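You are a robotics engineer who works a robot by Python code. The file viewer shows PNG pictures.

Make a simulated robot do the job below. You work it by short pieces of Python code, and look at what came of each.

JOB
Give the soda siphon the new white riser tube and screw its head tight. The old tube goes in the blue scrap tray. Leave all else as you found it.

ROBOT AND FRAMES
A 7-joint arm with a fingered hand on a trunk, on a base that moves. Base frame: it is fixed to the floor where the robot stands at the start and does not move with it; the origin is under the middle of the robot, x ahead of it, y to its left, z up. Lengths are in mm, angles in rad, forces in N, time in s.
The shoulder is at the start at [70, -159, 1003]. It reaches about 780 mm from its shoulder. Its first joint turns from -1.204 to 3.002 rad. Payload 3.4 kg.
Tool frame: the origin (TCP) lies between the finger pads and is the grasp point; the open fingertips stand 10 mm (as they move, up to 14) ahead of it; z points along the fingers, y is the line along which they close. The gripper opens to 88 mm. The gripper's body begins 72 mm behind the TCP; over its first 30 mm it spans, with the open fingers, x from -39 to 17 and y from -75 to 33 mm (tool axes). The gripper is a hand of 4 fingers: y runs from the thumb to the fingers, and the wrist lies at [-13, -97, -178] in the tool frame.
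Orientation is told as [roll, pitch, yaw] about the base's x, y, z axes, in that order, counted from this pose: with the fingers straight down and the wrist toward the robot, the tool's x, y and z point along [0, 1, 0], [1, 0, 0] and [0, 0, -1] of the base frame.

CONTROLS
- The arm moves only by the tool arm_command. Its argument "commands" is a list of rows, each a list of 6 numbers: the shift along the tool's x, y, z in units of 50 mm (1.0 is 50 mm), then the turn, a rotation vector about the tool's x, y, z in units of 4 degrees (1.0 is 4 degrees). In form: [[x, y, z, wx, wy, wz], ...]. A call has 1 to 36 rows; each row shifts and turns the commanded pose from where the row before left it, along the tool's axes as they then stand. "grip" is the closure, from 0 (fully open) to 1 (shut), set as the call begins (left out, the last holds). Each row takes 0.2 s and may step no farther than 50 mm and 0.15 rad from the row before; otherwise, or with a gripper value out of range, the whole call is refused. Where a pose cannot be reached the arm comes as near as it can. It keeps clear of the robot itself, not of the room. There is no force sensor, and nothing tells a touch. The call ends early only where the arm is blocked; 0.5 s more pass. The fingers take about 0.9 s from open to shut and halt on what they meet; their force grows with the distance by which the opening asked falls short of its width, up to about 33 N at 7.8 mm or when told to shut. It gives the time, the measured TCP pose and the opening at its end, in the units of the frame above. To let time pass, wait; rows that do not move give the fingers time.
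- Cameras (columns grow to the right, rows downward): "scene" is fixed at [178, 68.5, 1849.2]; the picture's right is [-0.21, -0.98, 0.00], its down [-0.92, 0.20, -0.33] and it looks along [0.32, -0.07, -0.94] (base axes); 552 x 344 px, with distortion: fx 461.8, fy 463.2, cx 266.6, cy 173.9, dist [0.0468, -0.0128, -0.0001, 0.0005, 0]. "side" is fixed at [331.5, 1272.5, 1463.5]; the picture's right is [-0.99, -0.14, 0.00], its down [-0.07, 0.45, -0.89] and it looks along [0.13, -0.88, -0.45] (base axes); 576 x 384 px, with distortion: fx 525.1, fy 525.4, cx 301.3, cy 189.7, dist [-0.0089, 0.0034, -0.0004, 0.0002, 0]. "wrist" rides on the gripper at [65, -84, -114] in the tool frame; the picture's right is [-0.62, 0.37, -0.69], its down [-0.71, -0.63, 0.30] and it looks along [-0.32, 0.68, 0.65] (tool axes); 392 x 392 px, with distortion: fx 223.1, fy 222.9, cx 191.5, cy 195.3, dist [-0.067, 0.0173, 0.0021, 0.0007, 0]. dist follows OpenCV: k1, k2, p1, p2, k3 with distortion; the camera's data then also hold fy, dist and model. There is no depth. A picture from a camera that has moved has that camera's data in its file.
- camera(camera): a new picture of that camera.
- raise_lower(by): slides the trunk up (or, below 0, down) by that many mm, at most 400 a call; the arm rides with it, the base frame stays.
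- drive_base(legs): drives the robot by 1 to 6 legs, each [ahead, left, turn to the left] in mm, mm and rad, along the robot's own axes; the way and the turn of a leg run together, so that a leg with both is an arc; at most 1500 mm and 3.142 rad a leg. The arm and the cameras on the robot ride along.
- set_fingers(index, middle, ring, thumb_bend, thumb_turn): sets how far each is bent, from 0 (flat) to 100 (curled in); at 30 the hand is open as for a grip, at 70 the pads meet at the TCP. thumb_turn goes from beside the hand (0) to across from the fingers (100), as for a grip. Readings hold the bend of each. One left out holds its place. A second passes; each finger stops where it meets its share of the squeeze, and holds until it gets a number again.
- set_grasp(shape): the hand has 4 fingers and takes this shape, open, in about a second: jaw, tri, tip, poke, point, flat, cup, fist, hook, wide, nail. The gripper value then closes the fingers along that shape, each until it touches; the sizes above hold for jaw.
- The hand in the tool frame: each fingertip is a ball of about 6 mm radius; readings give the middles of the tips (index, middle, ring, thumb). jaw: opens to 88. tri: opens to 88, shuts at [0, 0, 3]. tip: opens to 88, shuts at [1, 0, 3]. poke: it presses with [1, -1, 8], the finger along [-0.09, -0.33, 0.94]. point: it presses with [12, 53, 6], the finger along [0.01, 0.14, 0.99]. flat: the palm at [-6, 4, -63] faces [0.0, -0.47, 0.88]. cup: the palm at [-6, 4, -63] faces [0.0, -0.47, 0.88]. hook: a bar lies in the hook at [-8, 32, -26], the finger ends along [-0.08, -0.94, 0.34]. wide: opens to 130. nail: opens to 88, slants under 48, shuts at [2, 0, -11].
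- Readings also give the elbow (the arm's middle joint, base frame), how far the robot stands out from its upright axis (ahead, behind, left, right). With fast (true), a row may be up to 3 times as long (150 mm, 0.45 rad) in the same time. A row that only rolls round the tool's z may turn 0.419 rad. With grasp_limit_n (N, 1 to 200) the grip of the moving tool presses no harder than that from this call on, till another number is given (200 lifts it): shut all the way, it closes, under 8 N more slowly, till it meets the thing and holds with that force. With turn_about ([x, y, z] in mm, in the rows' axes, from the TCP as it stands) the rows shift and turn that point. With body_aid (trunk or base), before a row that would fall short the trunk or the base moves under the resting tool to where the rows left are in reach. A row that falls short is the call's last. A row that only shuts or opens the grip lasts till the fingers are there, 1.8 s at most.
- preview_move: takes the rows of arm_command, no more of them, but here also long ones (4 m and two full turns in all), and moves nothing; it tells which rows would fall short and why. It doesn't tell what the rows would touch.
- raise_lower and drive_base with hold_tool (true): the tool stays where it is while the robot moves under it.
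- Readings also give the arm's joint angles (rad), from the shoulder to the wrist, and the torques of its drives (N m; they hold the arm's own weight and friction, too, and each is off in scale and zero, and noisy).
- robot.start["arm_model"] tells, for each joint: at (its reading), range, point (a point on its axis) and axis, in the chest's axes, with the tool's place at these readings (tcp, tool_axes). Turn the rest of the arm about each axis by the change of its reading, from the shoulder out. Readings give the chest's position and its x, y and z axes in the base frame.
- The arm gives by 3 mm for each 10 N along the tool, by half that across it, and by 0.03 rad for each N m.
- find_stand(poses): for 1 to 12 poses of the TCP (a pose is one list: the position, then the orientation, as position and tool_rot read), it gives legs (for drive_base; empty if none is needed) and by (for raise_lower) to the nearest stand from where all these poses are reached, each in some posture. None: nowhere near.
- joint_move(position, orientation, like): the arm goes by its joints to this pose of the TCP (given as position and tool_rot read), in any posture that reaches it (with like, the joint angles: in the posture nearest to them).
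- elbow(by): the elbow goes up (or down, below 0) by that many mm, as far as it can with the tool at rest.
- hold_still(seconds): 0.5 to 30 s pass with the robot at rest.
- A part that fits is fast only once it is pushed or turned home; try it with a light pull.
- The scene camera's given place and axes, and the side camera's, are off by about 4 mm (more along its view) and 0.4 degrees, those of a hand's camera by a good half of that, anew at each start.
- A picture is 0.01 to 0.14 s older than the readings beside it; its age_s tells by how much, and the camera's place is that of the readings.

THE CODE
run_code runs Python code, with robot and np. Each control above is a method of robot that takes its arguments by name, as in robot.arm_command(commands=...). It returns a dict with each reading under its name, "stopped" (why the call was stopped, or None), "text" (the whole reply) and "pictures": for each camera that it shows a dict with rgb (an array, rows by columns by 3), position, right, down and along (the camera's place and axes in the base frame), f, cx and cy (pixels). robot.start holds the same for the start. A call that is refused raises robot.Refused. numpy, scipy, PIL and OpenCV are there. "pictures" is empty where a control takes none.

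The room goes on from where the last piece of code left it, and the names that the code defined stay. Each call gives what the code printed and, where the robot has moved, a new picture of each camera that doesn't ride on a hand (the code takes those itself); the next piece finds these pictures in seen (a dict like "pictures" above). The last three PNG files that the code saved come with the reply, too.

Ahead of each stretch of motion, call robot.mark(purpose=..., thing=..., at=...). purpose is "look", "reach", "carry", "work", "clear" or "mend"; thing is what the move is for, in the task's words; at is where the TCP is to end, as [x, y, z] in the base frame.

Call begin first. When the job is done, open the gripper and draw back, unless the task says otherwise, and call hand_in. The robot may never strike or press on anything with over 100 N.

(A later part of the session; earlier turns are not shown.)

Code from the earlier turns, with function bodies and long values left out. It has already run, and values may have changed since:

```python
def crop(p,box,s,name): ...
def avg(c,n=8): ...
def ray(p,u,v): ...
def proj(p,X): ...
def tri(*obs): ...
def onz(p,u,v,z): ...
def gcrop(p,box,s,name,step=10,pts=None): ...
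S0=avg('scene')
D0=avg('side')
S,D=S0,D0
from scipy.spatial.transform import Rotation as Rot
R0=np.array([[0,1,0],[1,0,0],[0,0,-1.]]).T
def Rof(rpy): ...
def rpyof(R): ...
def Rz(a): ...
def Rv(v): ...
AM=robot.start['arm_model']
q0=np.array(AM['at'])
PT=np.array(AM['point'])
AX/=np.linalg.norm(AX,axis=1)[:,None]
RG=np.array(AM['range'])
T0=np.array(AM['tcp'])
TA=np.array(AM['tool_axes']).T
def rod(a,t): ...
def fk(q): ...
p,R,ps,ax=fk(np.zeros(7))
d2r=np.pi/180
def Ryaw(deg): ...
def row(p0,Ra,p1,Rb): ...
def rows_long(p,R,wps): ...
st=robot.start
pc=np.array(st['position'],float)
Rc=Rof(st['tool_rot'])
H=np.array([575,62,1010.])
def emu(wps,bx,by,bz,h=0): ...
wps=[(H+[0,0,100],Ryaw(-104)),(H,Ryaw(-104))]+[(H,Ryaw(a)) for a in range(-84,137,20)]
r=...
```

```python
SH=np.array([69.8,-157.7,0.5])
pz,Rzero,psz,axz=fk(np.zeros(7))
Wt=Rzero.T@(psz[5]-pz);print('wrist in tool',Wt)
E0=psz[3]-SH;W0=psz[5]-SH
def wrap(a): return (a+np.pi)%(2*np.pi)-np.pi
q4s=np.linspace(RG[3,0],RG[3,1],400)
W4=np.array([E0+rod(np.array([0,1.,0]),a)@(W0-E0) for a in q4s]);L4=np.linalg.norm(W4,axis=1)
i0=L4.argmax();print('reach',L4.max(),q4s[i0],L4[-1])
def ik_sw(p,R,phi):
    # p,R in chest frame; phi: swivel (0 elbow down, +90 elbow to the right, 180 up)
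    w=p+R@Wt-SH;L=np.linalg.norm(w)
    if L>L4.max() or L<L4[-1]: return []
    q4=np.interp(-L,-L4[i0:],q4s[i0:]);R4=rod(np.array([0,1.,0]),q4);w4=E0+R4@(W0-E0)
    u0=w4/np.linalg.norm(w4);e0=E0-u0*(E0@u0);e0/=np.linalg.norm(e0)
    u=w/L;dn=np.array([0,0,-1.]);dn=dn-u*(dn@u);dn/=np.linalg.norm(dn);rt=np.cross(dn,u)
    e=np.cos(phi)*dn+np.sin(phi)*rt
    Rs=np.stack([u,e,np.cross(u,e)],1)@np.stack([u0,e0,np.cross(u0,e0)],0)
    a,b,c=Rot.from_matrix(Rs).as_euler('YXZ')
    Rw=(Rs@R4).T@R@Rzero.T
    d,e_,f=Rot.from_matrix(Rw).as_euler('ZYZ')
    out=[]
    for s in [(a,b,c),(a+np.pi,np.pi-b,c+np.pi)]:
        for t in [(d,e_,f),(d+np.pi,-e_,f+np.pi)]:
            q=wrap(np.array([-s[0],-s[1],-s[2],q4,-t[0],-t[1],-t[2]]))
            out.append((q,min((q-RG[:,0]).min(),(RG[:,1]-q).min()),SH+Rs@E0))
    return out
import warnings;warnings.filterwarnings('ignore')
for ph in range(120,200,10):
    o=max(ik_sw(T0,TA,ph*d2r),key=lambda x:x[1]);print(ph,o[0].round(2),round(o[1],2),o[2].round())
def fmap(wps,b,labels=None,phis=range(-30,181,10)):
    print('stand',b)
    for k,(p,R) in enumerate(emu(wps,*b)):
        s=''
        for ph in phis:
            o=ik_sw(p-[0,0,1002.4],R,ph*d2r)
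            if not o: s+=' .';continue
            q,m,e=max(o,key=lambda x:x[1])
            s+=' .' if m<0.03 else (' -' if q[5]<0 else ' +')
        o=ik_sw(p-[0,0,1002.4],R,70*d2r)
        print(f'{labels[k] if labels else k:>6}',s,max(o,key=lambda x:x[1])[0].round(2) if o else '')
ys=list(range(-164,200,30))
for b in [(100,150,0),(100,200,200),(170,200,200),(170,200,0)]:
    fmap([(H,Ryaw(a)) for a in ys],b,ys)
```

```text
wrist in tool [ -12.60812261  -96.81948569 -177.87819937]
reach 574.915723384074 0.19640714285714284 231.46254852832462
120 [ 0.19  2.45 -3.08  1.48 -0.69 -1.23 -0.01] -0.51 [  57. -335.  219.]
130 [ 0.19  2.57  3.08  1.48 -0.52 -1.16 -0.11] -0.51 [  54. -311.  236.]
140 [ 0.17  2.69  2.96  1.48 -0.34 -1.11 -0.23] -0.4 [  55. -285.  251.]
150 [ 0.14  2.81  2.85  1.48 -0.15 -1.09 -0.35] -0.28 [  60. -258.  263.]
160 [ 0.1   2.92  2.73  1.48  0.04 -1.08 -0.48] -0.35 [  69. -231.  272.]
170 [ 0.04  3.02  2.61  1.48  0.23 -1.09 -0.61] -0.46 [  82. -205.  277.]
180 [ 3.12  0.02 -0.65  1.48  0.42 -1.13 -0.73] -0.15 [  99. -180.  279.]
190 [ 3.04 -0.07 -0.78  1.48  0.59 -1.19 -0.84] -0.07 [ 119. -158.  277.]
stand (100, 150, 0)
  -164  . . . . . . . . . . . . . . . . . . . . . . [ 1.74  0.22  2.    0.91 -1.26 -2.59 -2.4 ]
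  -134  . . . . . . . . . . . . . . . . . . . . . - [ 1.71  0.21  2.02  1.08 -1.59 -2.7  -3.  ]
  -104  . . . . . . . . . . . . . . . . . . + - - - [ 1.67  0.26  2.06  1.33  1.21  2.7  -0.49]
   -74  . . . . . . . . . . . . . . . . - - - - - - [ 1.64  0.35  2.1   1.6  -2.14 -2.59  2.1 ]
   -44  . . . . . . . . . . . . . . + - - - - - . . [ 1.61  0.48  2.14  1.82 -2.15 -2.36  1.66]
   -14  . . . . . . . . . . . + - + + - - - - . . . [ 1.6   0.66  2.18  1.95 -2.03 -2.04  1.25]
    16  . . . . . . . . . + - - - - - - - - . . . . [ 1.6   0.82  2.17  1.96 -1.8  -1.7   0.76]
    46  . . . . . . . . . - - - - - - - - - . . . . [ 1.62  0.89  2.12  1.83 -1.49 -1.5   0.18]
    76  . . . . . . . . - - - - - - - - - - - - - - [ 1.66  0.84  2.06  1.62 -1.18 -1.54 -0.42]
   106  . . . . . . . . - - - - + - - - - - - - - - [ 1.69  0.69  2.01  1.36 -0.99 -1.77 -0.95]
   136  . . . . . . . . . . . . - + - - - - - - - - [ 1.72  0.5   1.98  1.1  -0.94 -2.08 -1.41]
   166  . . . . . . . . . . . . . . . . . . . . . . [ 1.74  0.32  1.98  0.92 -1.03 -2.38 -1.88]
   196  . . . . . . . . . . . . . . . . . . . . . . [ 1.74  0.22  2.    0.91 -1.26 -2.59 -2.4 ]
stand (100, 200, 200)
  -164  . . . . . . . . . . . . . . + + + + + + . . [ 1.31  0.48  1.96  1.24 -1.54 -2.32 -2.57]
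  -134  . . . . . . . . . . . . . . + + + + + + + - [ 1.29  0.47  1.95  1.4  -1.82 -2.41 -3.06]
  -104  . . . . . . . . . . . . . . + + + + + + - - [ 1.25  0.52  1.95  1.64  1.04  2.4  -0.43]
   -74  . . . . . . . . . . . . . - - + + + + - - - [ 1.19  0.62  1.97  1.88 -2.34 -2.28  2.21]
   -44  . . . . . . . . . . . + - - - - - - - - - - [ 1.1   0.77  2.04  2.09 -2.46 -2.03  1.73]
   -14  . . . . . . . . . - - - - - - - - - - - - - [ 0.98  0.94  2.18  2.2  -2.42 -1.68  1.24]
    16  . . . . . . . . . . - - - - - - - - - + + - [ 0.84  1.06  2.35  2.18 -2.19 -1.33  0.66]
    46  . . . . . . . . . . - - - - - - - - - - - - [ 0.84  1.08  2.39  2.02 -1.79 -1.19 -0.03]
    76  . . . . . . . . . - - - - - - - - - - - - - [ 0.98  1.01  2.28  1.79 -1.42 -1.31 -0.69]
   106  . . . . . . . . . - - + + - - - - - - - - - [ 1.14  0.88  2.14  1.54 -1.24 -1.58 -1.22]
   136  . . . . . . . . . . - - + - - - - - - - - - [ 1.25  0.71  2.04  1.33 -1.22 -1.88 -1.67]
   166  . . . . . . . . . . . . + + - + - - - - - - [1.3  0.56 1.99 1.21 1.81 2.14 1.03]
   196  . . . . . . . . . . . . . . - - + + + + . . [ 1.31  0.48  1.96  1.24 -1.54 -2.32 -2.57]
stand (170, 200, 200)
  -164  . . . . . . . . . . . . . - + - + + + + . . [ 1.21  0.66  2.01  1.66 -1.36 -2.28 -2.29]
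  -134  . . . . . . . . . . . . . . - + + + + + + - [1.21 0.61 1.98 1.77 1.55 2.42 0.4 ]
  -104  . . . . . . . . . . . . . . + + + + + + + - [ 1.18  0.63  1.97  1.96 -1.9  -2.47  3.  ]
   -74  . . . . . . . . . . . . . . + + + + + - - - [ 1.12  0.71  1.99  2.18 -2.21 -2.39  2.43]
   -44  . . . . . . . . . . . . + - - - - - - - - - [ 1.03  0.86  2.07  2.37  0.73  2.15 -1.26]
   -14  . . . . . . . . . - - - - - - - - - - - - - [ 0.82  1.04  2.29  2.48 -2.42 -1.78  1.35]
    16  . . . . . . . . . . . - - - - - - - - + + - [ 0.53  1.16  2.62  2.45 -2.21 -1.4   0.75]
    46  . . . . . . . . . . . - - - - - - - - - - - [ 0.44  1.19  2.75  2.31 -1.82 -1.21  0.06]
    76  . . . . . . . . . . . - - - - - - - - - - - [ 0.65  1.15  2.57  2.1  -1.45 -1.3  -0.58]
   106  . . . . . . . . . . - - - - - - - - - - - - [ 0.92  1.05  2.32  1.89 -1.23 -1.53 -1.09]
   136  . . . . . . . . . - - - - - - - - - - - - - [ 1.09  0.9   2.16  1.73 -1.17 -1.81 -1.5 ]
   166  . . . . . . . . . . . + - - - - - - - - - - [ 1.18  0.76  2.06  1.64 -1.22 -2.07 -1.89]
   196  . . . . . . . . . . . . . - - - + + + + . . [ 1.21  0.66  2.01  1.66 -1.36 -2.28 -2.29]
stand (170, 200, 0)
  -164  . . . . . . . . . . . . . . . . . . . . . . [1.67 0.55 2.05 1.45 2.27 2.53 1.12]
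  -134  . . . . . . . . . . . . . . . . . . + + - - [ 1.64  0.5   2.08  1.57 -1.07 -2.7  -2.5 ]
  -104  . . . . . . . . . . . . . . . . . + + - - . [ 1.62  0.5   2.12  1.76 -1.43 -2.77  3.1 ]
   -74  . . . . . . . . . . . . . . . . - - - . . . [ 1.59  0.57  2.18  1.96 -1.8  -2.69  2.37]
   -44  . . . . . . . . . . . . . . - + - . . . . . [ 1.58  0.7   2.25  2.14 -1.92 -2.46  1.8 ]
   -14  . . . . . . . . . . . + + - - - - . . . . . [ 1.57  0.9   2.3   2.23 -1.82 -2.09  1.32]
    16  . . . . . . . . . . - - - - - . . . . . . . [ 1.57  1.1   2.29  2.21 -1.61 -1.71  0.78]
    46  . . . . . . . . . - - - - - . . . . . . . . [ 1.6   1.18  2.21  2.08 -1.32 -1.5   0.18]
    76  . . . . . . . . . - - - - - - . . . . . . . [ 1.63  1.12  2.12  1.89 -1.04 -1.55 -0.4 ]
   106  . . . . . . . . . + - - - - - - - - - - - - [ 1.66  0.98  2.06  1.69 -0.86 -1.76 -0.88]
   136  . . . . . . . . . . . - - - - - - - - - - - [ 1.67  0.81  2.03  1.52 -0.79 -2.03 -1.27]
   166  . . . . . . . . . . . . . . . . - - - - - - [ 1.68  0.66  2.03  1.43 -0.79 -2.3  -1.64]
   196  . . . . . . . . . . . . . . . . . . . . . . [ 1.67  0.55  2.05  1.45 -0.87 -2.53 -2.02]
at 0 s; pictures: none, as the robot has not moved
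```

```python
def qsel(p,R,ph,b):
    (p,R),=emu([(p,R)],*b)
    o=[x for x in ik_sw(p-[0,0,1002.4],R,ph*d2r) if x[0][5]<0]
    return max(o,key=lambda x:x[1]) if o else None
def show(wps,b,labels=None,phis=range(80,201,15),ph0=140):
    print('stand',b,list(phis))
    for k,(p,R) in enumerate(wps):
        s=''
        for ph in phis:
            o=qsel(p,R,ph,b); s+=('  --- ' if o is None else f'{o[1]:5.2f} ')
        o=qsel(p,R,ph0,b)
        print(f'{labels[k] if labels else k:>8}',s,(o[0].round(2),o[2].round()) if o else '')
ys=[-104,-90,-74,-44,-14,16,46,76,106]
for b in [(150,250,210,0),(170,400,210,0),(150,330,210,-14),(190,450,210,-14)]:
    wps=[(H,Ryaw(a)) for a in ys]+[(H+[0,0,60],Ryaw(a)) for a in (-104,-84)]+[(np.array([575,62,1260]),Ryaw(a)) for a in (0,45,90)]+[(np.array([518,-95,990]),Ryaw(a)) for a in (0,45)]+[(np.array([455,20,765]),Ryaw(a)) for a in (0,45)]
    show(wps,b,ys+['up-104','up-84','hi0','hi45','hi90','new0','new45','park0','park45'])
```

```text
, -1.81, -1.14,  2.31]), array([ 176., -353.,  173.]))
     -44  0.19  0.21 -0.30 -0.08  0.02  0.10  0.19  0.02  0.03  (array([ 2.95,  0.81, -0.25,  2.3 , -2.11, -0.82,  1.98]), array([ 133., -365.,  179.]))
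     -14  0.24  0.24  0.20 -0.03 -0.09  0.01 -0.12  0.24  0.24  (array([-0.03,  2.31,  2.66,  2.27, -2.2 , -0.4 ,  1.49]), array([ 100., -374.,  178.]))
      16  0.39  0.39  0.31  0.07 -0.00  0.00  0.16  0.31  0.39  (array([-0.  ,  2.27,  2.57,  2.12, -0.61, -0.19, -0.58]), array([  94., -382.,  168.]))
      46  0.54  0.62  0.11 -0.07 -0.05  0.11  0.25  0.39  0.54  (array([ 3.01,  0.93, -0.49,  1.9 , -0.09, -0.59, -1.52]), array([ 115., -389.,  153.]))
      76 -0.56  0.24  0.04  0.11  0.19  0.29  0.39  0.50  0.37  (array([ 2.77,  0.95, -0.26,  1.67, -0.13, -0.99, -1.88]), array([ 152., -390.,  136.]))
     106  0.22  0.40  0.53  0.49  0.46  0.48  0.45  0.28  0.13  (array([ 2.51,  0.93, -0.01,  1.48, -0.26, -1.32, -2.2 ]), array([ 192., -381.,  119.]))
  up-104 -0.27 -0.07  0.14  0.32  0.24  0.22  0.23  0.28  0.22  (array([ 2.73,  0.69,  0.15,  2.  , -1.37, -1.43,  2.47]), array([ 183., -334.,  188.]))
   up-84 -0.12  0.08  0.29  0.15  0.11  0.11  0.14  0.20  0.20  (array([ 2.86,  0.71,  0.05,  2.14, -1.55, -1.27,  2.26]), array([ 157., -339.,  197.]))
     hi0 -0.38 -0.57 -0.45 -0.34 -0.23 -0.30 -0.48 -0.16  0.00  (array([ 0.31,  2.66,  2.8 ,  1.9 , -0.43, -0.8 , -0.19]), array([  20., -296.,  240.]))
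    hi45 -0.14 -0.46 -0.50 -0.36 -0.22 -0.17 -0.10  0.03  0.17  (array([ 0.12,  2.56,  2.79,  1.6 ,  0.01, -1.19, -1.21]), array([  68., -319.,  231.]))
    hi90  0.07  0.15  0.08  0.03  0.03  0.07  0.14  0.15  0.06  (array([ 2.93,  0.67, -0.13,  1.24,  0.01, -1.73, -1.82]), array([ 143., -333.,  208.]))
    new0  0.49  0.54  0.54  0.49  0.39  0.28  0.16  0.30  0.51  (array([ 0.28,  2.17,  2.11,  1.82, -0.26, -0.32, -1.03]), array([  46., -402.,  137.]))
   new45  0.63  0.76  0.67  0.35  0.22  0.20  0.27  0.45  0.55  (array([ 0.02,  2.02,  2.34,  1.42, -0.1 , -0.98, -1.8 ]), array([  87., -418.,  104.]))
   park0  0.10  0.30  0.33 -0.24  0.37  0.46  0.20  0.01 -0.12  (array([ 1.11,  1.68,  0.92,  1.91,  2.5 , -0.3 ,  2.13]), array([  55., -438.,  -12.]))
  park45  0.24  0.42  0.61  0.80  0.85  0.41  0.12 -0.02 -0.08  (array([ 0.59,  1.61,  1.5 ,  1.64, -0.09, -0.41, -2.15]), array([  78., -438.,  -16.]))
stand (150, 330, 210, -14) [80, 95, 110, 125, 140, 155, 170, 185, 200]
    -104 -0.21 -0.03  0.16  0.34  0.37  0.43  0.38  0.17 -0.03  (array([ 2.21,  0.34,  0.65,  1.77, -1.34, -1.45,  2.64]), array([ 299., -235.,  144.]))
     -90 -0.14  0.04  0.24  0.44  0.48  0.52  0.39  0.18 -0.03  (array([ 2.26,  0.38,  0.63,  1.88, -1.47, -1.36,  2.52]), array([ 290., -245.,  152.]))
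     -74 -0.03  0.15  0.35  0.51  0.51  0.51  0.42  0.20 -0.02  (array([ 2.32,  0.43,  0.59,  2.  , -1.64, -1.24,  2.38]), array([ 277., -259.,  161.]))
     -44  0.29  0.35  0.35  0.35  0.35  0.35  0.35  0.26  0.03  (array([ 2.43,  0.54,  0.47,  2.16, -1.94, -0.96,  2.08]), array([ 250., -291.,  171.]))
     -14  0.32  0.32  0.32  0.32  0.32  0.32  0.18  0.11  0.11  (array([ 2.54,  0.64,  0.3 ,  2.2 , -2.13, -0.58,  1.68]), array([ 222., -319.,  173.]))
      16  0.42  0.42  0.42  0.42  0.40  0.37  0.37  0.40  0.20  (array([ 2.57,  0.71,  0.2 ,  2.09, -1.56, -0.19,  0.6 ]), array([ 211., -335.,  167.]))
      46  0.50  0.62  0.62  0.59  0.49  0.45  0.46  0.48  0.27  (array([ 2.48,  0.72,  0.22,  1.89, -0.15, -0.43, -1.26]), array([ 224., -337.,  153.]))
      76  0.63  0.85  0.87  0.77  0.65  0.59  0.58  0.50  0.31  (array([ 2.32,  0.67,  0.34,  1.64, -0.09, -0.86, -1.72]), array([ 253., -325.,  134.]))
     106  0.37  0.51  0.63  0.71  0.76  0.74  0.60  0.45  0.31  (array([ 2.16,  0.58,  0.46,  1.4 , -0.18, -1.24, -2.06]), array([ 285., -299.,  113.]))
  up-104 -0.31 -0.12  0.08  0.27  0.46  0.51  0.40  0.20 -0.00  (array([ 2.35,  0.36,  0.67,  1.76, -1.26, -1.54,  2.54]), array([ 277., -241.,  172.]))
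   up-84 -0.19 -0.00  0.20  0.41  0.54  0.42  0.34  0.22  0.00  (array([ 2.43,  0.42,  0.64,  1.92, -1.43, -1.39,  2.34]), array([ 259., -256.,  183.]))
     hi0  0.46  0.54  0.28  0.00 -0.11 -0.16 -0.57 -0.16 -0.11  (array([ 3.08,  0.56,  0.33,  1.85, -0.7 , -0.81,  0.25]), array([ 113., -299.,  240.]))
    hi45  0.56  0.57  0.30  0.13  0.04  0.01  0.02  0.05  0.13  (array([ 2.92,  0.55,  0.26,  1.59, -0.07, -1.05, -0.96]), array([ 149., -299.,  230.]))
    hi90  0.18  0.27  0.34  0.38  0.36  0.31  0.30  0.25  0.15  (array([ 2.6 ,  0.49,  0.42,  1.2 ,  0.03, -1.62, -1.64]), array([ 222., -279.,  204.]))
    new0  0.05  0.54 -0.09  0.05  0.15  0.25  0.35  0.45  0.51  (array([ 2.82,  0.91, -0.26,  1.97, -1.01, -0.16, -0.09]), array([ 149., -383.,  148.]))
   new45 -0.12  0.90  0.54  0.39  0.39  0.43  0.51  0.60  0.59  (array([ 2.58,  0.95, -0.08,  1.62, -0.08, -0.76, -1.64]), array([ 180., -386.,  121.]))
   park0  0.15 -0.00 -0.21 -0.13  0.06  0.18  0.25 -0.00 -0.05  (array([ 1.65,  1.04,  0.37,  2.  ,  2.81, -0.59,  2.13]), array([ 221., -395.,  -14.]))
  park45 -0.02  0.16  0.75  0.75  0.56 -0.01 -0.14 -0.13 -0.11  (array([ 1.66,  1.07,  0.43,  1.76,  0.43, -0.17, -2.44]), array([ 215., -398.,  -12.]))
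stand (190, 450, 210, -14) [80, 95, 110, 125, 140, 155, 170, 185, 200]
    -104 -0.10  0.07  0.26  0.47  0.54  0.53  0.50  0.38  0.17  (array([ 2.37,  0.61,  0.39,  1.86, -1.51, -1.33,  2.46]), array([ 253., -308.,  151.]))
     -90  0.00  0.17  0.37  0.55  0.53  0.47  0.45  0.38  0.17  (array([ 2.44,  0.64,  0.33,  1.97, -1.65, -1.22,  2.34]), array([ 239., -317.,  158.]))
     -74  0.16  0.33  0.45  0.45  0.44  0.40  0.39  0.40  0.18  (array([ 2.52,  0.68,  0.25,  2.06, -1.81, -1.08,  2.19]), array([ 220., -329.,  165.]))
     -44  0.16  0.36  0.36  0.32  0.28  0.28  0.31  0.03  0.24  (array([ 2.69,  0.76,  0.05,  2.16, -2.06, -0.74,  1.84]), array([ 184., -350.,  171.]))
     -14 -0.35  0.40  0.16  0.14  0.17  0.22  0.23  0.37  0.35  (array([ 2.8 ,  0.82, -0.13,  2.11, -1.99, -0.33,  1.22]), array([ 160., -365.,  168.]))
      16 -0.37  0.57  0.17  0.15  0.20  0.26  0.34  0.43  0.45  (array([ 2.77,  0.86, -0.16,  1.94, -0.37, -0.28, -0.86]), array([ 161., -373.,  157.]))
      46  0.11  0.81  0.54  0.38  0.36  0.40  0.46  0.54  0.53  (array([ 2.6 ,  0.88, -0.04,  1.7 , -0.08, -0.71, -1.56]), array([ 185., -374.,  138.]))
      76  0.48  0.64  0.76  0.69  0.60  0.59  0.61  0.56  0.44  (array([ 2.37,  0.84,  0.17,  1.44, -0.13, -1.12, -1.92]), array([ 223., -363.,  116.]))
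     106  0.18  0.30  0.41  0.50  0.55  0.57  0.45  0.31  0.18  (array([ 2.17,  0.75,  0.35,  1.23, -0.26, -1.46, -2.26]), array([ 260., -341.,   96.]))
  up-104 -0.20 -0.01  0.19  0.39  0.44  0.37  0.35  0.35  0.16  (array([ 2.53,  0.6 ,  0.38,  1.86, -1.41, -1.41,  2.35]), array([ 228., -306.,  179.]))
   up-84 -0.03  0.15  0.35  0.44  0.32  0.27  0.26  0.27  0.15  (array([ 2.64,  0.64,  0.29,  2.  , -1.57, -1.23,  2.14]), array([ 203., -318.,  189.]))
     hi0  0.50  0.05 -0.28 -0.49 -0.50 -0.35 -0.14 -0.05  0.07  (array([ 0.06,  2.58,  3.06,  1.74, -0.39, -0.83, -0.3 ]), array([  83., -310.,  237.]))
    hi45  0.44  0.30  0.11  0.03  0.01  0.03  0.09  0.17  0.28  (array([ 2.96,  0.62, -0.03,  1.4 ,  0.01, -1.28, -1.26]), array([ 139., -321.,  219.]))
    hi90 -0.04  0.03  0.09  0.13  0.14  0.13  0.10  0.04 -0.03  (array([ 2.57,  0.59,  0.23,  0.96, -0.01, -1.87, -1.87]), array([ 220., -309.,  184.]))
    new0  0.30  0.90  0.01 -0.09  0.09  0.24  0.38  0.52  0.66  (array([ 2.87,  1.04, -0.44,  1.6 , -0.2 , -0.43, -1.09]), array([ 129., -405.,  120.]))
   new45  0.07  0.68  0.78  0.61  0.57  0.60  0.67  0.75  0.64  (array([ 2.39,  1.08, -0.01,  1.13, -0.09, -1.13, -1.82]), array([ 180., -405.,   77.]))
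   park0  0.33  0.45  0.41  0.05  0.59  0.19 -0.02 -0.10  0.04  (array([ 1.8 ,  1.38,  0.28,  1.76,  2.27, -0.18,  2.4 ]), array([ 135., -431.,  -12.]))
  park45  0.09  0.04  0.14  1.07  0.89  0.57  0.32  0.17  0.09  (array([ 1.55,  1.29,  0.57,  1.45, -0.09, -0.55, -2.12]), array([ 160., -423.,  -25.]))
at 0 s; pictures: none, as the robot has not moved
```

```python
def brief(r):
    print('t',r['t'],'stopped',r['stopped'],'pos',r['position'],'rot',np.round(np.array(r['tool_rot'])/d2r,1),'gap',r['finger_gap'],'bend',r['bend'])
    print('  q',r['joint angles'],'elbow',r['elbow'],'base',r['robot x, y, heading'],'chest',r['chest position'])
robot.mark(purpose='reach',thing='siphon head',at=[575,62,1010])
r=robot.raise_lower(by=210,hold_tool=True);brief(r)
if r['stopped'] is None:
    r=robot.drive_base(legs=[[110,345,-14*d2r]]);brief(r)
print(r['text'])
```

```text
t 0.5 stopped None pos [427.6, -347.3, 1150.8] rot [0.1 0.1 0. ] gap 87.6 bend [30.0, 30.0, 30.0, 30.0, 97.0]
  q [2.958, -0.14, -0.902, 1.473, 0.735, -1.25, -0.927] elbow [139.5, -142.3, 1273.0] base [-0.1, 0.2, -0.004] chest [-0.6, -0.9, 1002.4]
t 3.2 stopped None pos [480.7, -115.5, 1149.3] rot [  0.1   0.1 -13.9] gap 87.6 bend [30.0, 30.0, 30.0, 30.0, 97.0]
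  q [2.96, -0.141, -0.902, 1.477, 0.735, -1.25, -0.929] elbow [248.9, 155.0, 1273.7] base [148.7, 321.9, -0.241] chest [148.7, 322.6, 1002.3]
t: 3.2
position: [480.7, -115.5, 1149.3]
tool_rot: [0.001, 0.002, -0.242]
finger_gap: 87.6
shape: jaw
bend: [30.0, 30.0, 30.0, 30.0, 97.0]
fingertips: [[5.5, 49.1, 1.4], [-9.1, 49.2, 3.5], [-23.1, 49.3, 0.0], [-0.6, -50.0, 1.5]]
joint angles: [2.96, -0.141, -0.902, 1.477, 0.735, -1.25, -0.929]
joint torques: [5.79, -2.69, -1.19, -4.26, 0.37, 0.21, 0.02]
elbow: [248.9, 155.0, 1273.7]
trunk travel left (down, up): [-625.0, 215.0]
robot x, y, heading: [148.7, 321.9, -0.241]
stands out: [491.0, 225.0, 254.0, 408.0]
chest position: [148.7, 322.6, 1002.3]
chest axes: [[0.9708, -0.2397, -0.0003], [0.2397, 0.9708, 0.0007], [0.0001, -0.0008, 1.0]]
at 3 s; pictures: scene, side
```

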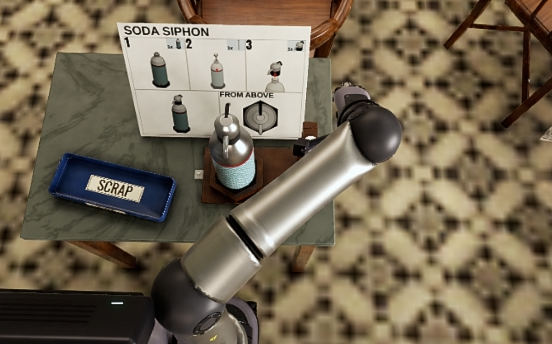

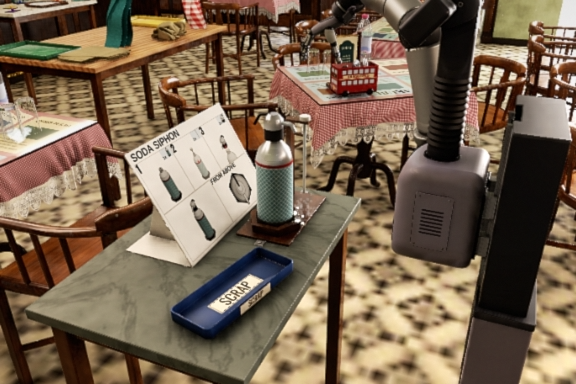

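```python
LOG={}
def snap(name,n=4,cams=('wrist','scene','side')):
    d={c:avg(c,n) for c in cams}
    d['r']=robot.camera(camera='wrist'); LOG[name]=d; return d
A=snap('A')
print(A['r'].keys())
crop(A['wrist'],(0,0,392,392),3,'a.png')
r=robot.raise_lower(by=210);brief(r)
B=snap('B')
crop(B['wrist'],(0,0,392,392),3,'b.png')
```

```text
dict_keys(['stopped', 'text', 'taken', 'pictures'])
t 6.2 stopped None pos [480.4, -114.8, 1360.0] rot [  0.1   0.  -13.9] gap 87.6 bend [30.0, 30.0, 30.0, 30.0, 97.0]
  q [2.96, -0.141, -0.901, 1.475, 0.735, -1.25, -0.927] elbow [247.9, 152.9, 1485.8] base [148.8, 322.0, -0.241] chest [148.4, 322.7, 1211.1]
at 6 s; pictures: scene, side, a.png, b.png
```

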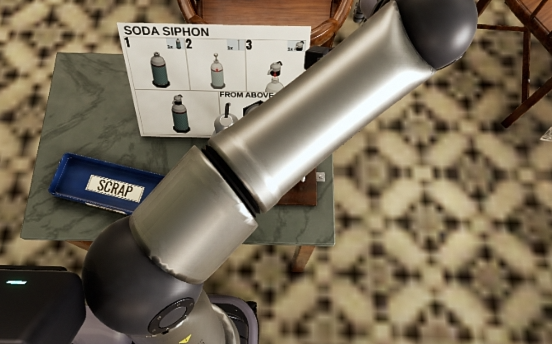

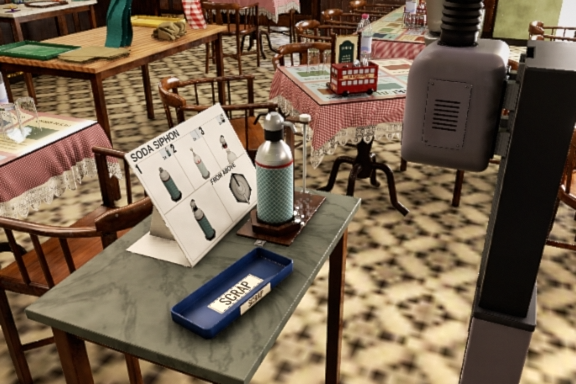

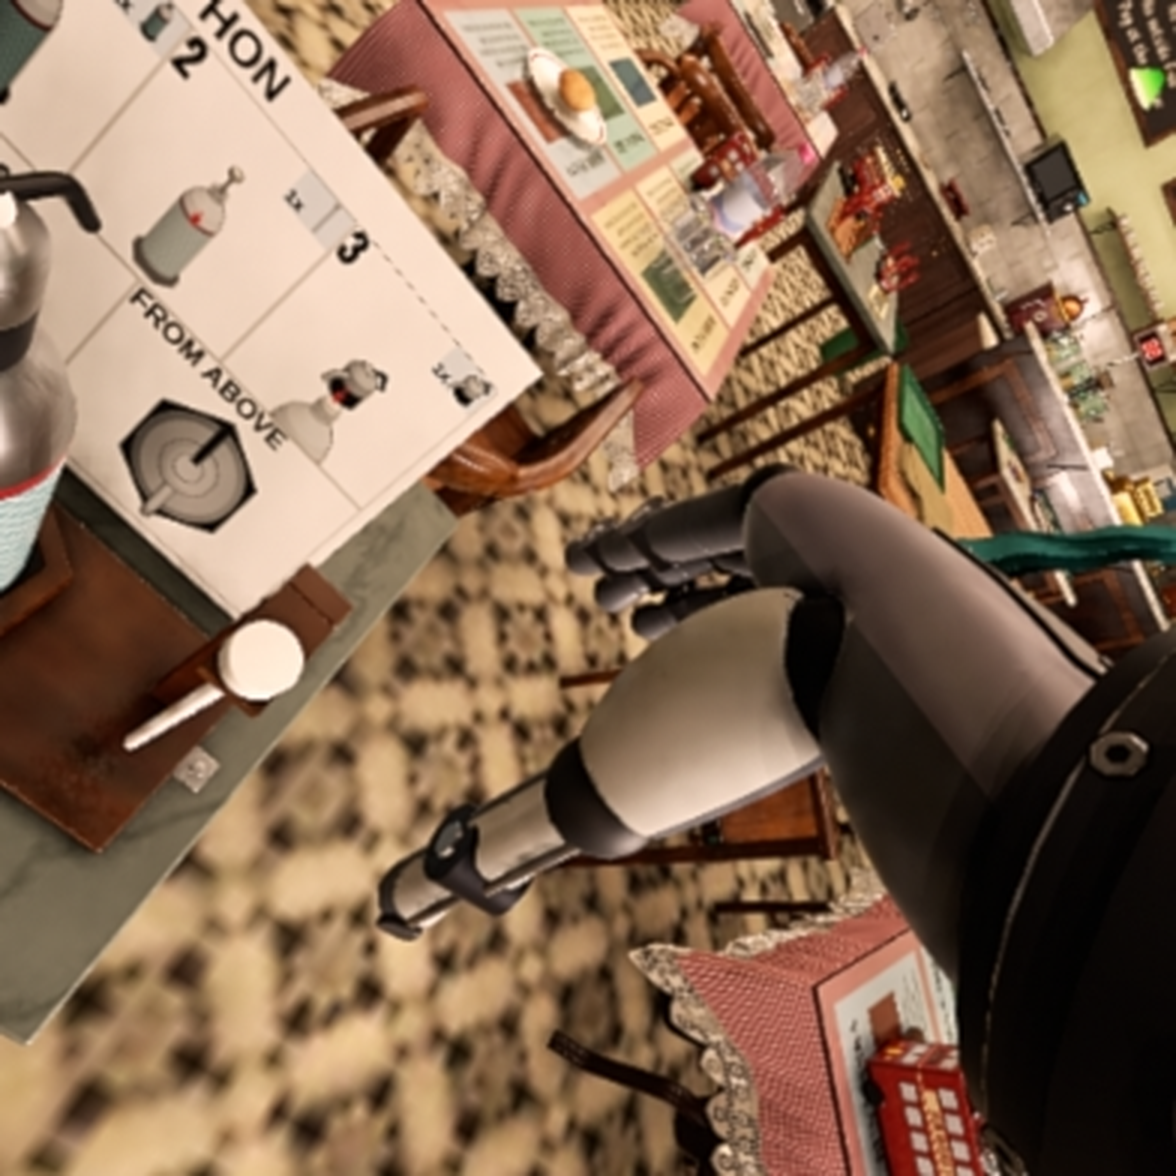

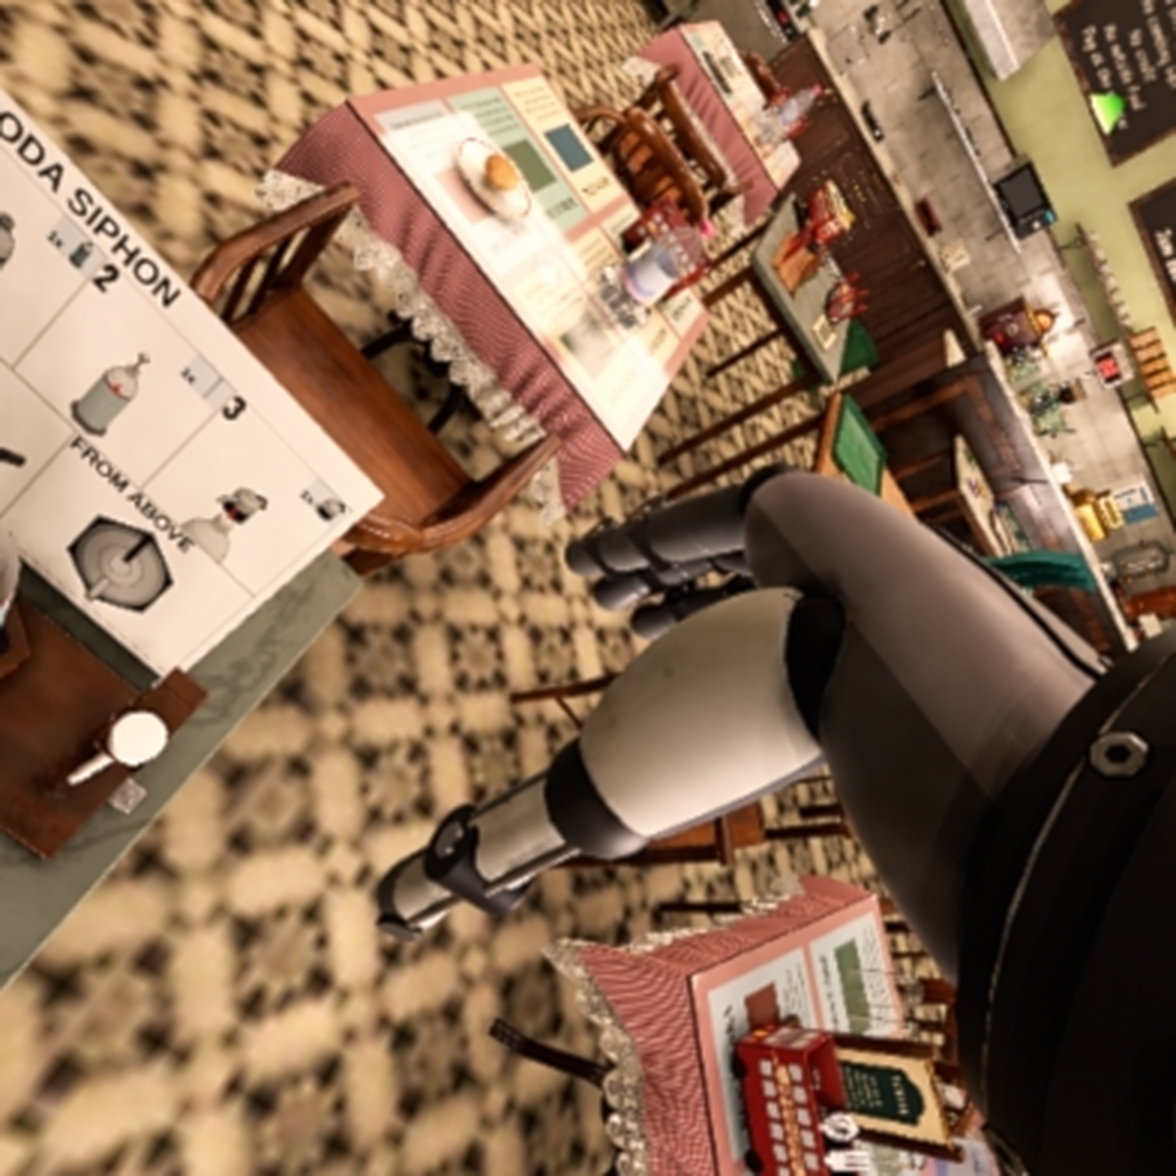

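```python
from scipy.spatial.transform import Slerp
def mkpath(p,R,wps,step=45,ang=0.14,ease=False):
    # list of poses, one per row; wps: (p,R[,step[,ang]])
    out=[];p=np.array(p,float)
    for w in wps:
        p1=np.array(w[0],float);R1=w[1];s=w[2] if len(w)>2 else step;a=w[3] if len(w)>3 else ang
        rv=Rot.from_matrix(R.T@R1).as_rotvec()
        n=max(1,int(np.ceil(max(np.linalg.norm(p1-p)/s,np.linalg.norm(rv)/a)-1e-6)))
        for i in range(1,n+1): out.append((p+(p1-p)*i/n,R@Rv(rv*i/n)))
        p,R=p1,R1
    return out
def pose(r): return np.array(r['position'],float),Rof(r['tool_rot'])
pc,Rc=pose(r)
def prev(wps,p=None,R=None):
    t=robot.preview_move(commands=rows_long(pc if p is None else p,Rc if R is None else R,[(w[0],w[1]) for w in wps]))['text'];print(t.split('\nfingertips')[0])
prev([(H+[0,0,100],Ryaw(-104))])
prev([(H+[0,0,100],Ryaw(-104)),(H,Ryaw(-104))]+[(H,Ryaw(a)) for a in range(-84,77,20)])
prev([(H+[0,0,100],Ryaw(-14)),(H+[0,0,100],Ryaw(-104)),(H,Ryaw(-104))]+[(H,Ryaw(a)) for a in range(-84,77,20)])
print(tri((A['wrist'],261/3-.33,659/3-.33),(S,310.2,143.2),(D,304.5,115.5)))
print(tri((A['wrist'],261/3-.33,659/3-.33),(B['wrist'],139/3-.33,739/3-.33)))
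print(onz(A['wrist'],261/3-.33,659/3-.33,993),onz(B['wrist'],139/3-.33,739/3-.33,993),onz(S,310.2,143.2,993))
```

```text
would fall short: row 1 (row 1: the arm would meet the robot's body; short by 320.0 mm and 1.571 rad; another posture of the arm reaches the last pose; with body_aid the robot looks for a place from which the rows are in reach)
would fall short: row 1, 2, 3, 4, 5, 6, 7, 8, 9, 10, 11 (row 1: the arm would meet the robot's body; short by 320.0 mm and 1.571 rad; another posture of the arm reaches the last pose; with body_aid the robot looks for a place from which the rows are in reach)
would fall short: row 1, 2, 3, 4, 5, 6, 7, 8, 9, 10, 11, 12 (row 1: the arm would meet the robot's body; short by 320.0 mm and 0.0 rad; another posture of the arm reaches the last pose; with body_aid the robot looks for a place from which the rows are in reach)
(array([518.5, -90.2, 994.8]), [np.float64(5.0), np.float64(7.8), np.float64(3.8)])
(array([521.3, -86.7, 994.5]), [np.float64(0.6), np.float64(0.6)])
[522.1 -86.4 993. ] [521.3 -87.4 993. ] [512.2 -94.4 993. ]
at 6 s; pictures: scene, side
```

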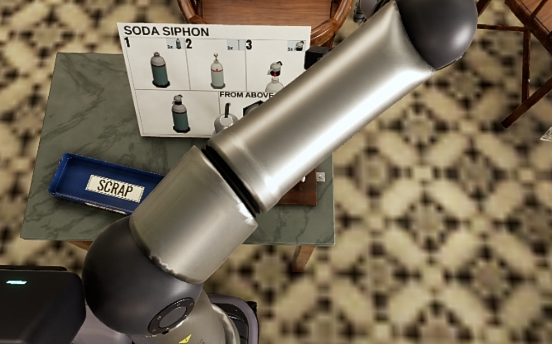

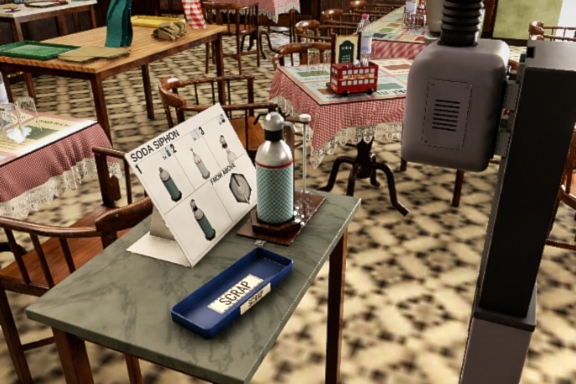

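```python
for d in [(0,0,-50),(50,0,0),(0,-50,0),(0,50,0),(30,0,-50),(0,0,-200),(50,0,-200)]:
    print(d,end=' ');prev([(pc+d,Rc)])
pa=mkpath(pc,Rc,[(H+[0,0,100],Ryaw(-104))]);prev(pa)
b=(148.4,322.7,1211.1-1002.4,-13.86)
for ph in range(100,200,10):
    o=qsel(H+[0,0,100],Ryaw(-104),ph,b);print(ph,o[0].round(2),round(o[1],2),o[2].round())
```

```text
(0, 0, -50) would fall short: row 1 (row 1: the arm would meet the robot's body; short by 48.0 mm and 0.0 rad; another posture of the arm reaches the last pose; with body_aid the robot looks for a place from which the rows are in reach)
(50, 0, 0) every row is in reach
(0, -50, 0) every row is in reach
(0, 50, 0) would fall short: row 1 (row 1: the arm would meet the robot's body; short by 50.0 mm and 0.0 rad; another posture of the arm reaches the last pose; with body_aid the robot looks for a place from which the rows are in reach)
(30, 0, -50) every row is in reach
(0, 0, -200) would fall short: row 1 (row 1: the arm would meet the robot's body; short by 197.0 mm and 0.0 rad; another posture of the arm reaches the last pose; with body_aid the robot looks for a place from which the rows are in reach)
(50, 0, -200) would fall short: row 1 (row 1: the arm would meet the robot's body; short by 198.0 mm and 0.0 rad; another posture of the arm reaches the last pose; with body_aid the robot looks for a place from which the rows are in reach)
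would fall short: row 1, 2, 3, 4, 5, 6, 7, 8, 9, 10, 11, 12 (row 1: the arm would meet the robot's body; short by 27.0 mm and 0.14 rad; another posture of the arm reaches the last pose; with body_aid the robot looks for a place from which the rows are in reach)
100 [ 1.88  0.63  1.42  1.73 -1.66 -2.13  2.56] -0.12 [ 302. -299.   71.]
110 [ 2.04  0.59  1.22  1.73 -1.54 -2.    2.56] 0.01 [ 294. -292.  104.]
120 [ 2.19  0.53  1.03  1.73 -1.42 -1.87  2.55] 0.14 [ 285. -279.  135.]
130 [ 2.31  0.46  0.86  1.73 -1.31 -1.74  2.52] 0.27 [ 275. -261.  163.]
140 [ 2.42  0.36  0.71  1.73 -1.2  -1.62  2.48] 0.39 [ 264. -239.  187.]
150 [ 2.5   0.25  0.57  1.73 -1.09 -1.5   2.43] 0.47 [ 253. -212.  206.]
160 [ 2.57  0.13  0.45  1.73 -0.96 -1.39  2.36] 0.4 [ 243. -183.  221.]
170 [ 2.62  0.01  0.34  1.73 -0.82 -1.29  2.28] 0.35 [ 233. -151.  230.]
180 [ 2.66 -0.12  0.23  1.73 -0.67 -1.2   2.18] 0.28 [ 223. -117.  233.]
190 [ 2.68 -0.26  0.12  1.73 -0.51 -1.12  2.06] 0.15 [215. -84. 230.]
at 6 s; pictures: scene, side
```

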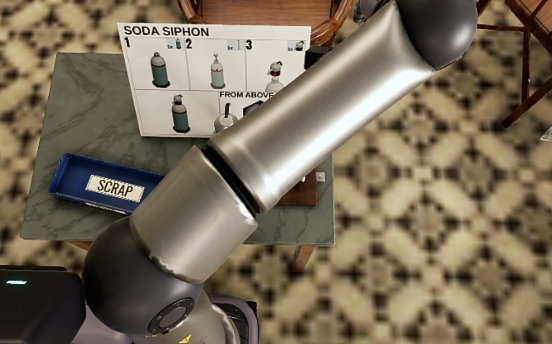

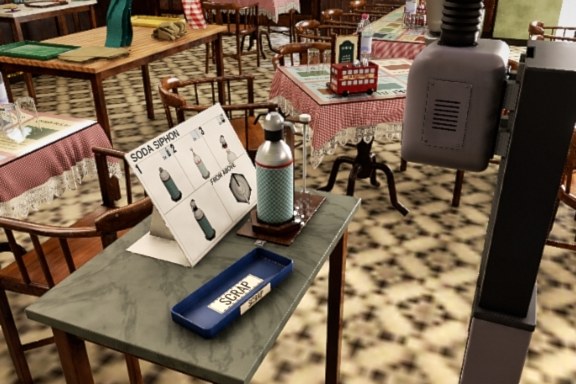

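```python
def world(q,r):
    C=np.array(r['chest axes']).T;c=np.array(r['chest position'])
    p,R,ps,ax=fk(np.array(q));return C@p+c,C@R,ps@C.T+c
tgt=np.array([579,68,1115.])
qg=qsel(tgt,Ryaw(-104),138,b)[0];print(qg.round(2))
qa=np.array(r['joint angles'])
for s in np.linspace(0,1,11):
    p,R,ps=world(qa+(qg-qa)*s,r)
    pts=np.array([[5,55,8],[-23,55,8],[0,-55,8],[65,-84,-114]])@R.T+p
    print(round(s,1),p.round(),(rpyof(R)/d2r).round(),pts[:,2].min().round(),ps[3].round())
```

```text
[ 2.39  0.36  0.76  1.7  -1.21 -1.66  2.49]
0.0 [ 480. -113. 1360.] [  0.   0. -14.] 1352.0 [ 249.  153. 1484.]
0.1 [ 492.  -80. 1299.] [  8.  16. -21.] 1273.0 [ 264.  138. 1479.]
0.2 [ 496.  -48. 1250.] [  9.  31. -30.] 1211.0 [ 279.  124. 1472.]
0.3 [ 495.  -20. 1209.] [  0.  43. -44.] 1166.0 [ 293.  110. 1465.]
0.4 [ 492.    3. 1177.] [-15.  47. -63.] 1130.0 [ 305.   97. 1456.]
0.5 [ 491.   21. 1150.] [-29.  43. -79.] 1106.0 [ 316.   85. 1447.]
0.6 [ 494.   34. 1129.] [-36.  33. -89.] 1091.0 [ 326.   73. 1437.]
0.7 [ 504.   43. 1113.] [-35.  22. -93.] 1084.0 [ 335.   61. 1426.]
0.8 [ 521.   51. 1104.] [-28.  12. -95.] 1084.0 [ 342.   50. 1416.]
0.9 [ 547.   59. 1104.] [-16.   4. -98.] 1092.0 [ 347.   38. 1405.]
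1.0 [ 579.   68. 1115.] [   0.    0. -104.] 1107.0 [ 351.   27. 1394.]
at 6 s; pictures: none, as the robot has not moved
```

```python
tgt=np.array([579,68,1122.])
qg=qsel(tgt,Ryaw(-104),138,b)[0]
robot.mark(purpose='reach',thing='siphon head',at=list(tgt))
r=robot.joint_move(position=list(tgt),orientation=[0,0,-104*d2r],like=[float(x) for x in qg]);brief(r)
r=robot.set_grasp(shape='tri');brief(r);print(r['fingertips'])
C=snap('C');C['r']=r
pc,Rc=tgt.copy(),Ryaw(-104)
crop(C['wrist'],(0,0,392,392),3,'a.png')
prev([(H,Ryaw(-104))]+[(H,Ryaw(a)) for a in range(-84,77,20)])
```

```text
t 10.7 stopped None pos [578.7, 68.8, 1122.2] rot [-1.000e-01  2.000e-01 -1.039e+02] gap 87.8 bend [30.0, 30.0, 30.0, 30.0, 97.0]
  q [2.409, 0.361, 0.756, 1.702, -1.201, -1.667, 2.477] elbow [350.0, 27.6, 1396.8] base [148.8, 322.0, -0.241] chest [148.7, 323.1, 1210.9]
t 11.6 stopped None pos [578.7, 69.0, 1122.3] rot [-1.000e-01  2.000e-01 -1.039e+02] gap 86.3 bend [31.0, 30.0, 91.0, 30.0, 97.0]
  q [2.409, 0.361, 0.756, 1.702, -1.199, -1.667, 2.477] elbow [350.0, 27.6, 1396.8] base [148.8, 322.0, -0.241] chest [148.8, 323.2, 1210.9]
[[6.9, 48.4, 2.0], [-7.0, 49.5, 3.1], [-21.2, -6.0, -40.9], [-0.6, -50.0, 1.5]]
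every row is in reach
at 12 s; pictures: scene, side, a.png
```

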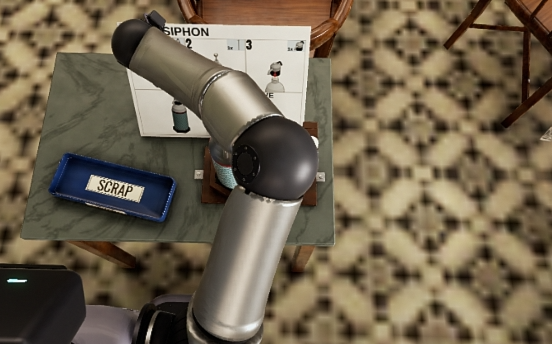

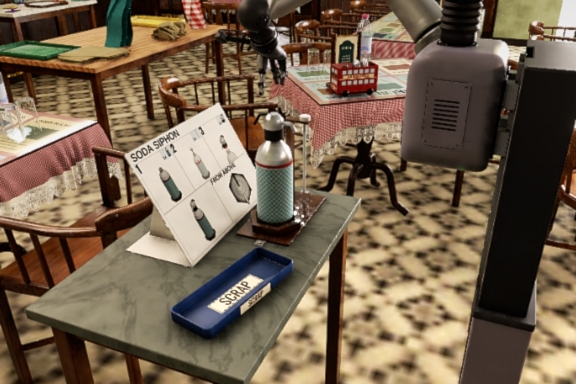

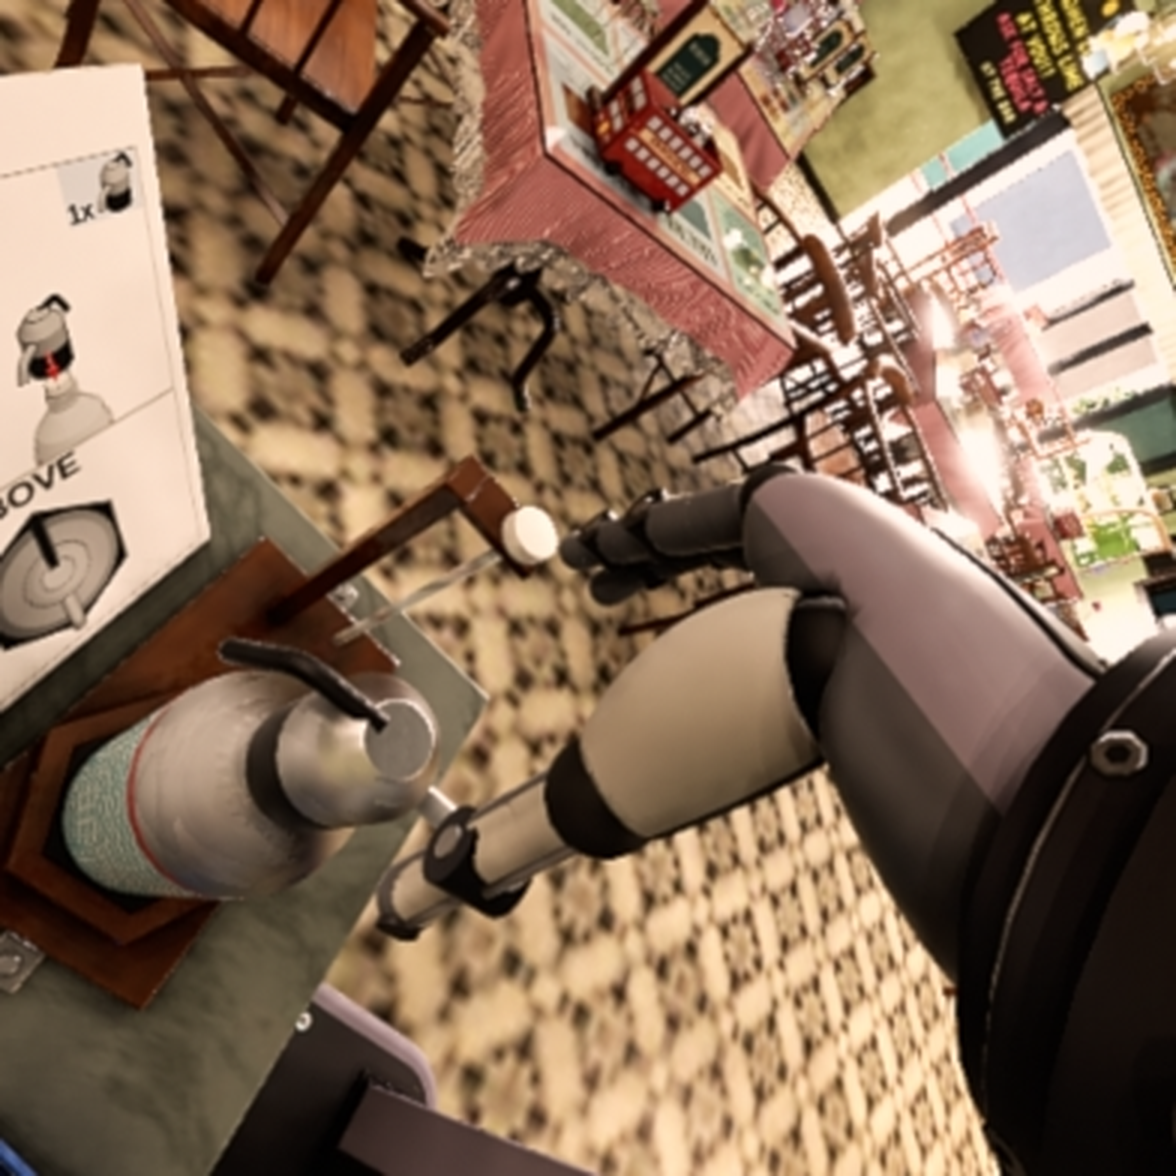

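```python
gcrop(C['wrist'],(0,140,200,345),6,'a.png')
gcrop(A['wrist'],(0,50,200,355),4,'b.png')
gcrop(B['wrist'],(0,130,150,300),6,'c.png')
print(C['wrist']['position'],A['wrist']['position'],B['wrist']['position'])
```

```text
[ 661.8  132.9 1236.2] [ 415.5  -31.6 1263.8] [ 415.6  -31.9 1473.2]
at 12 s; pictures: a.png, b.png, c.png
```

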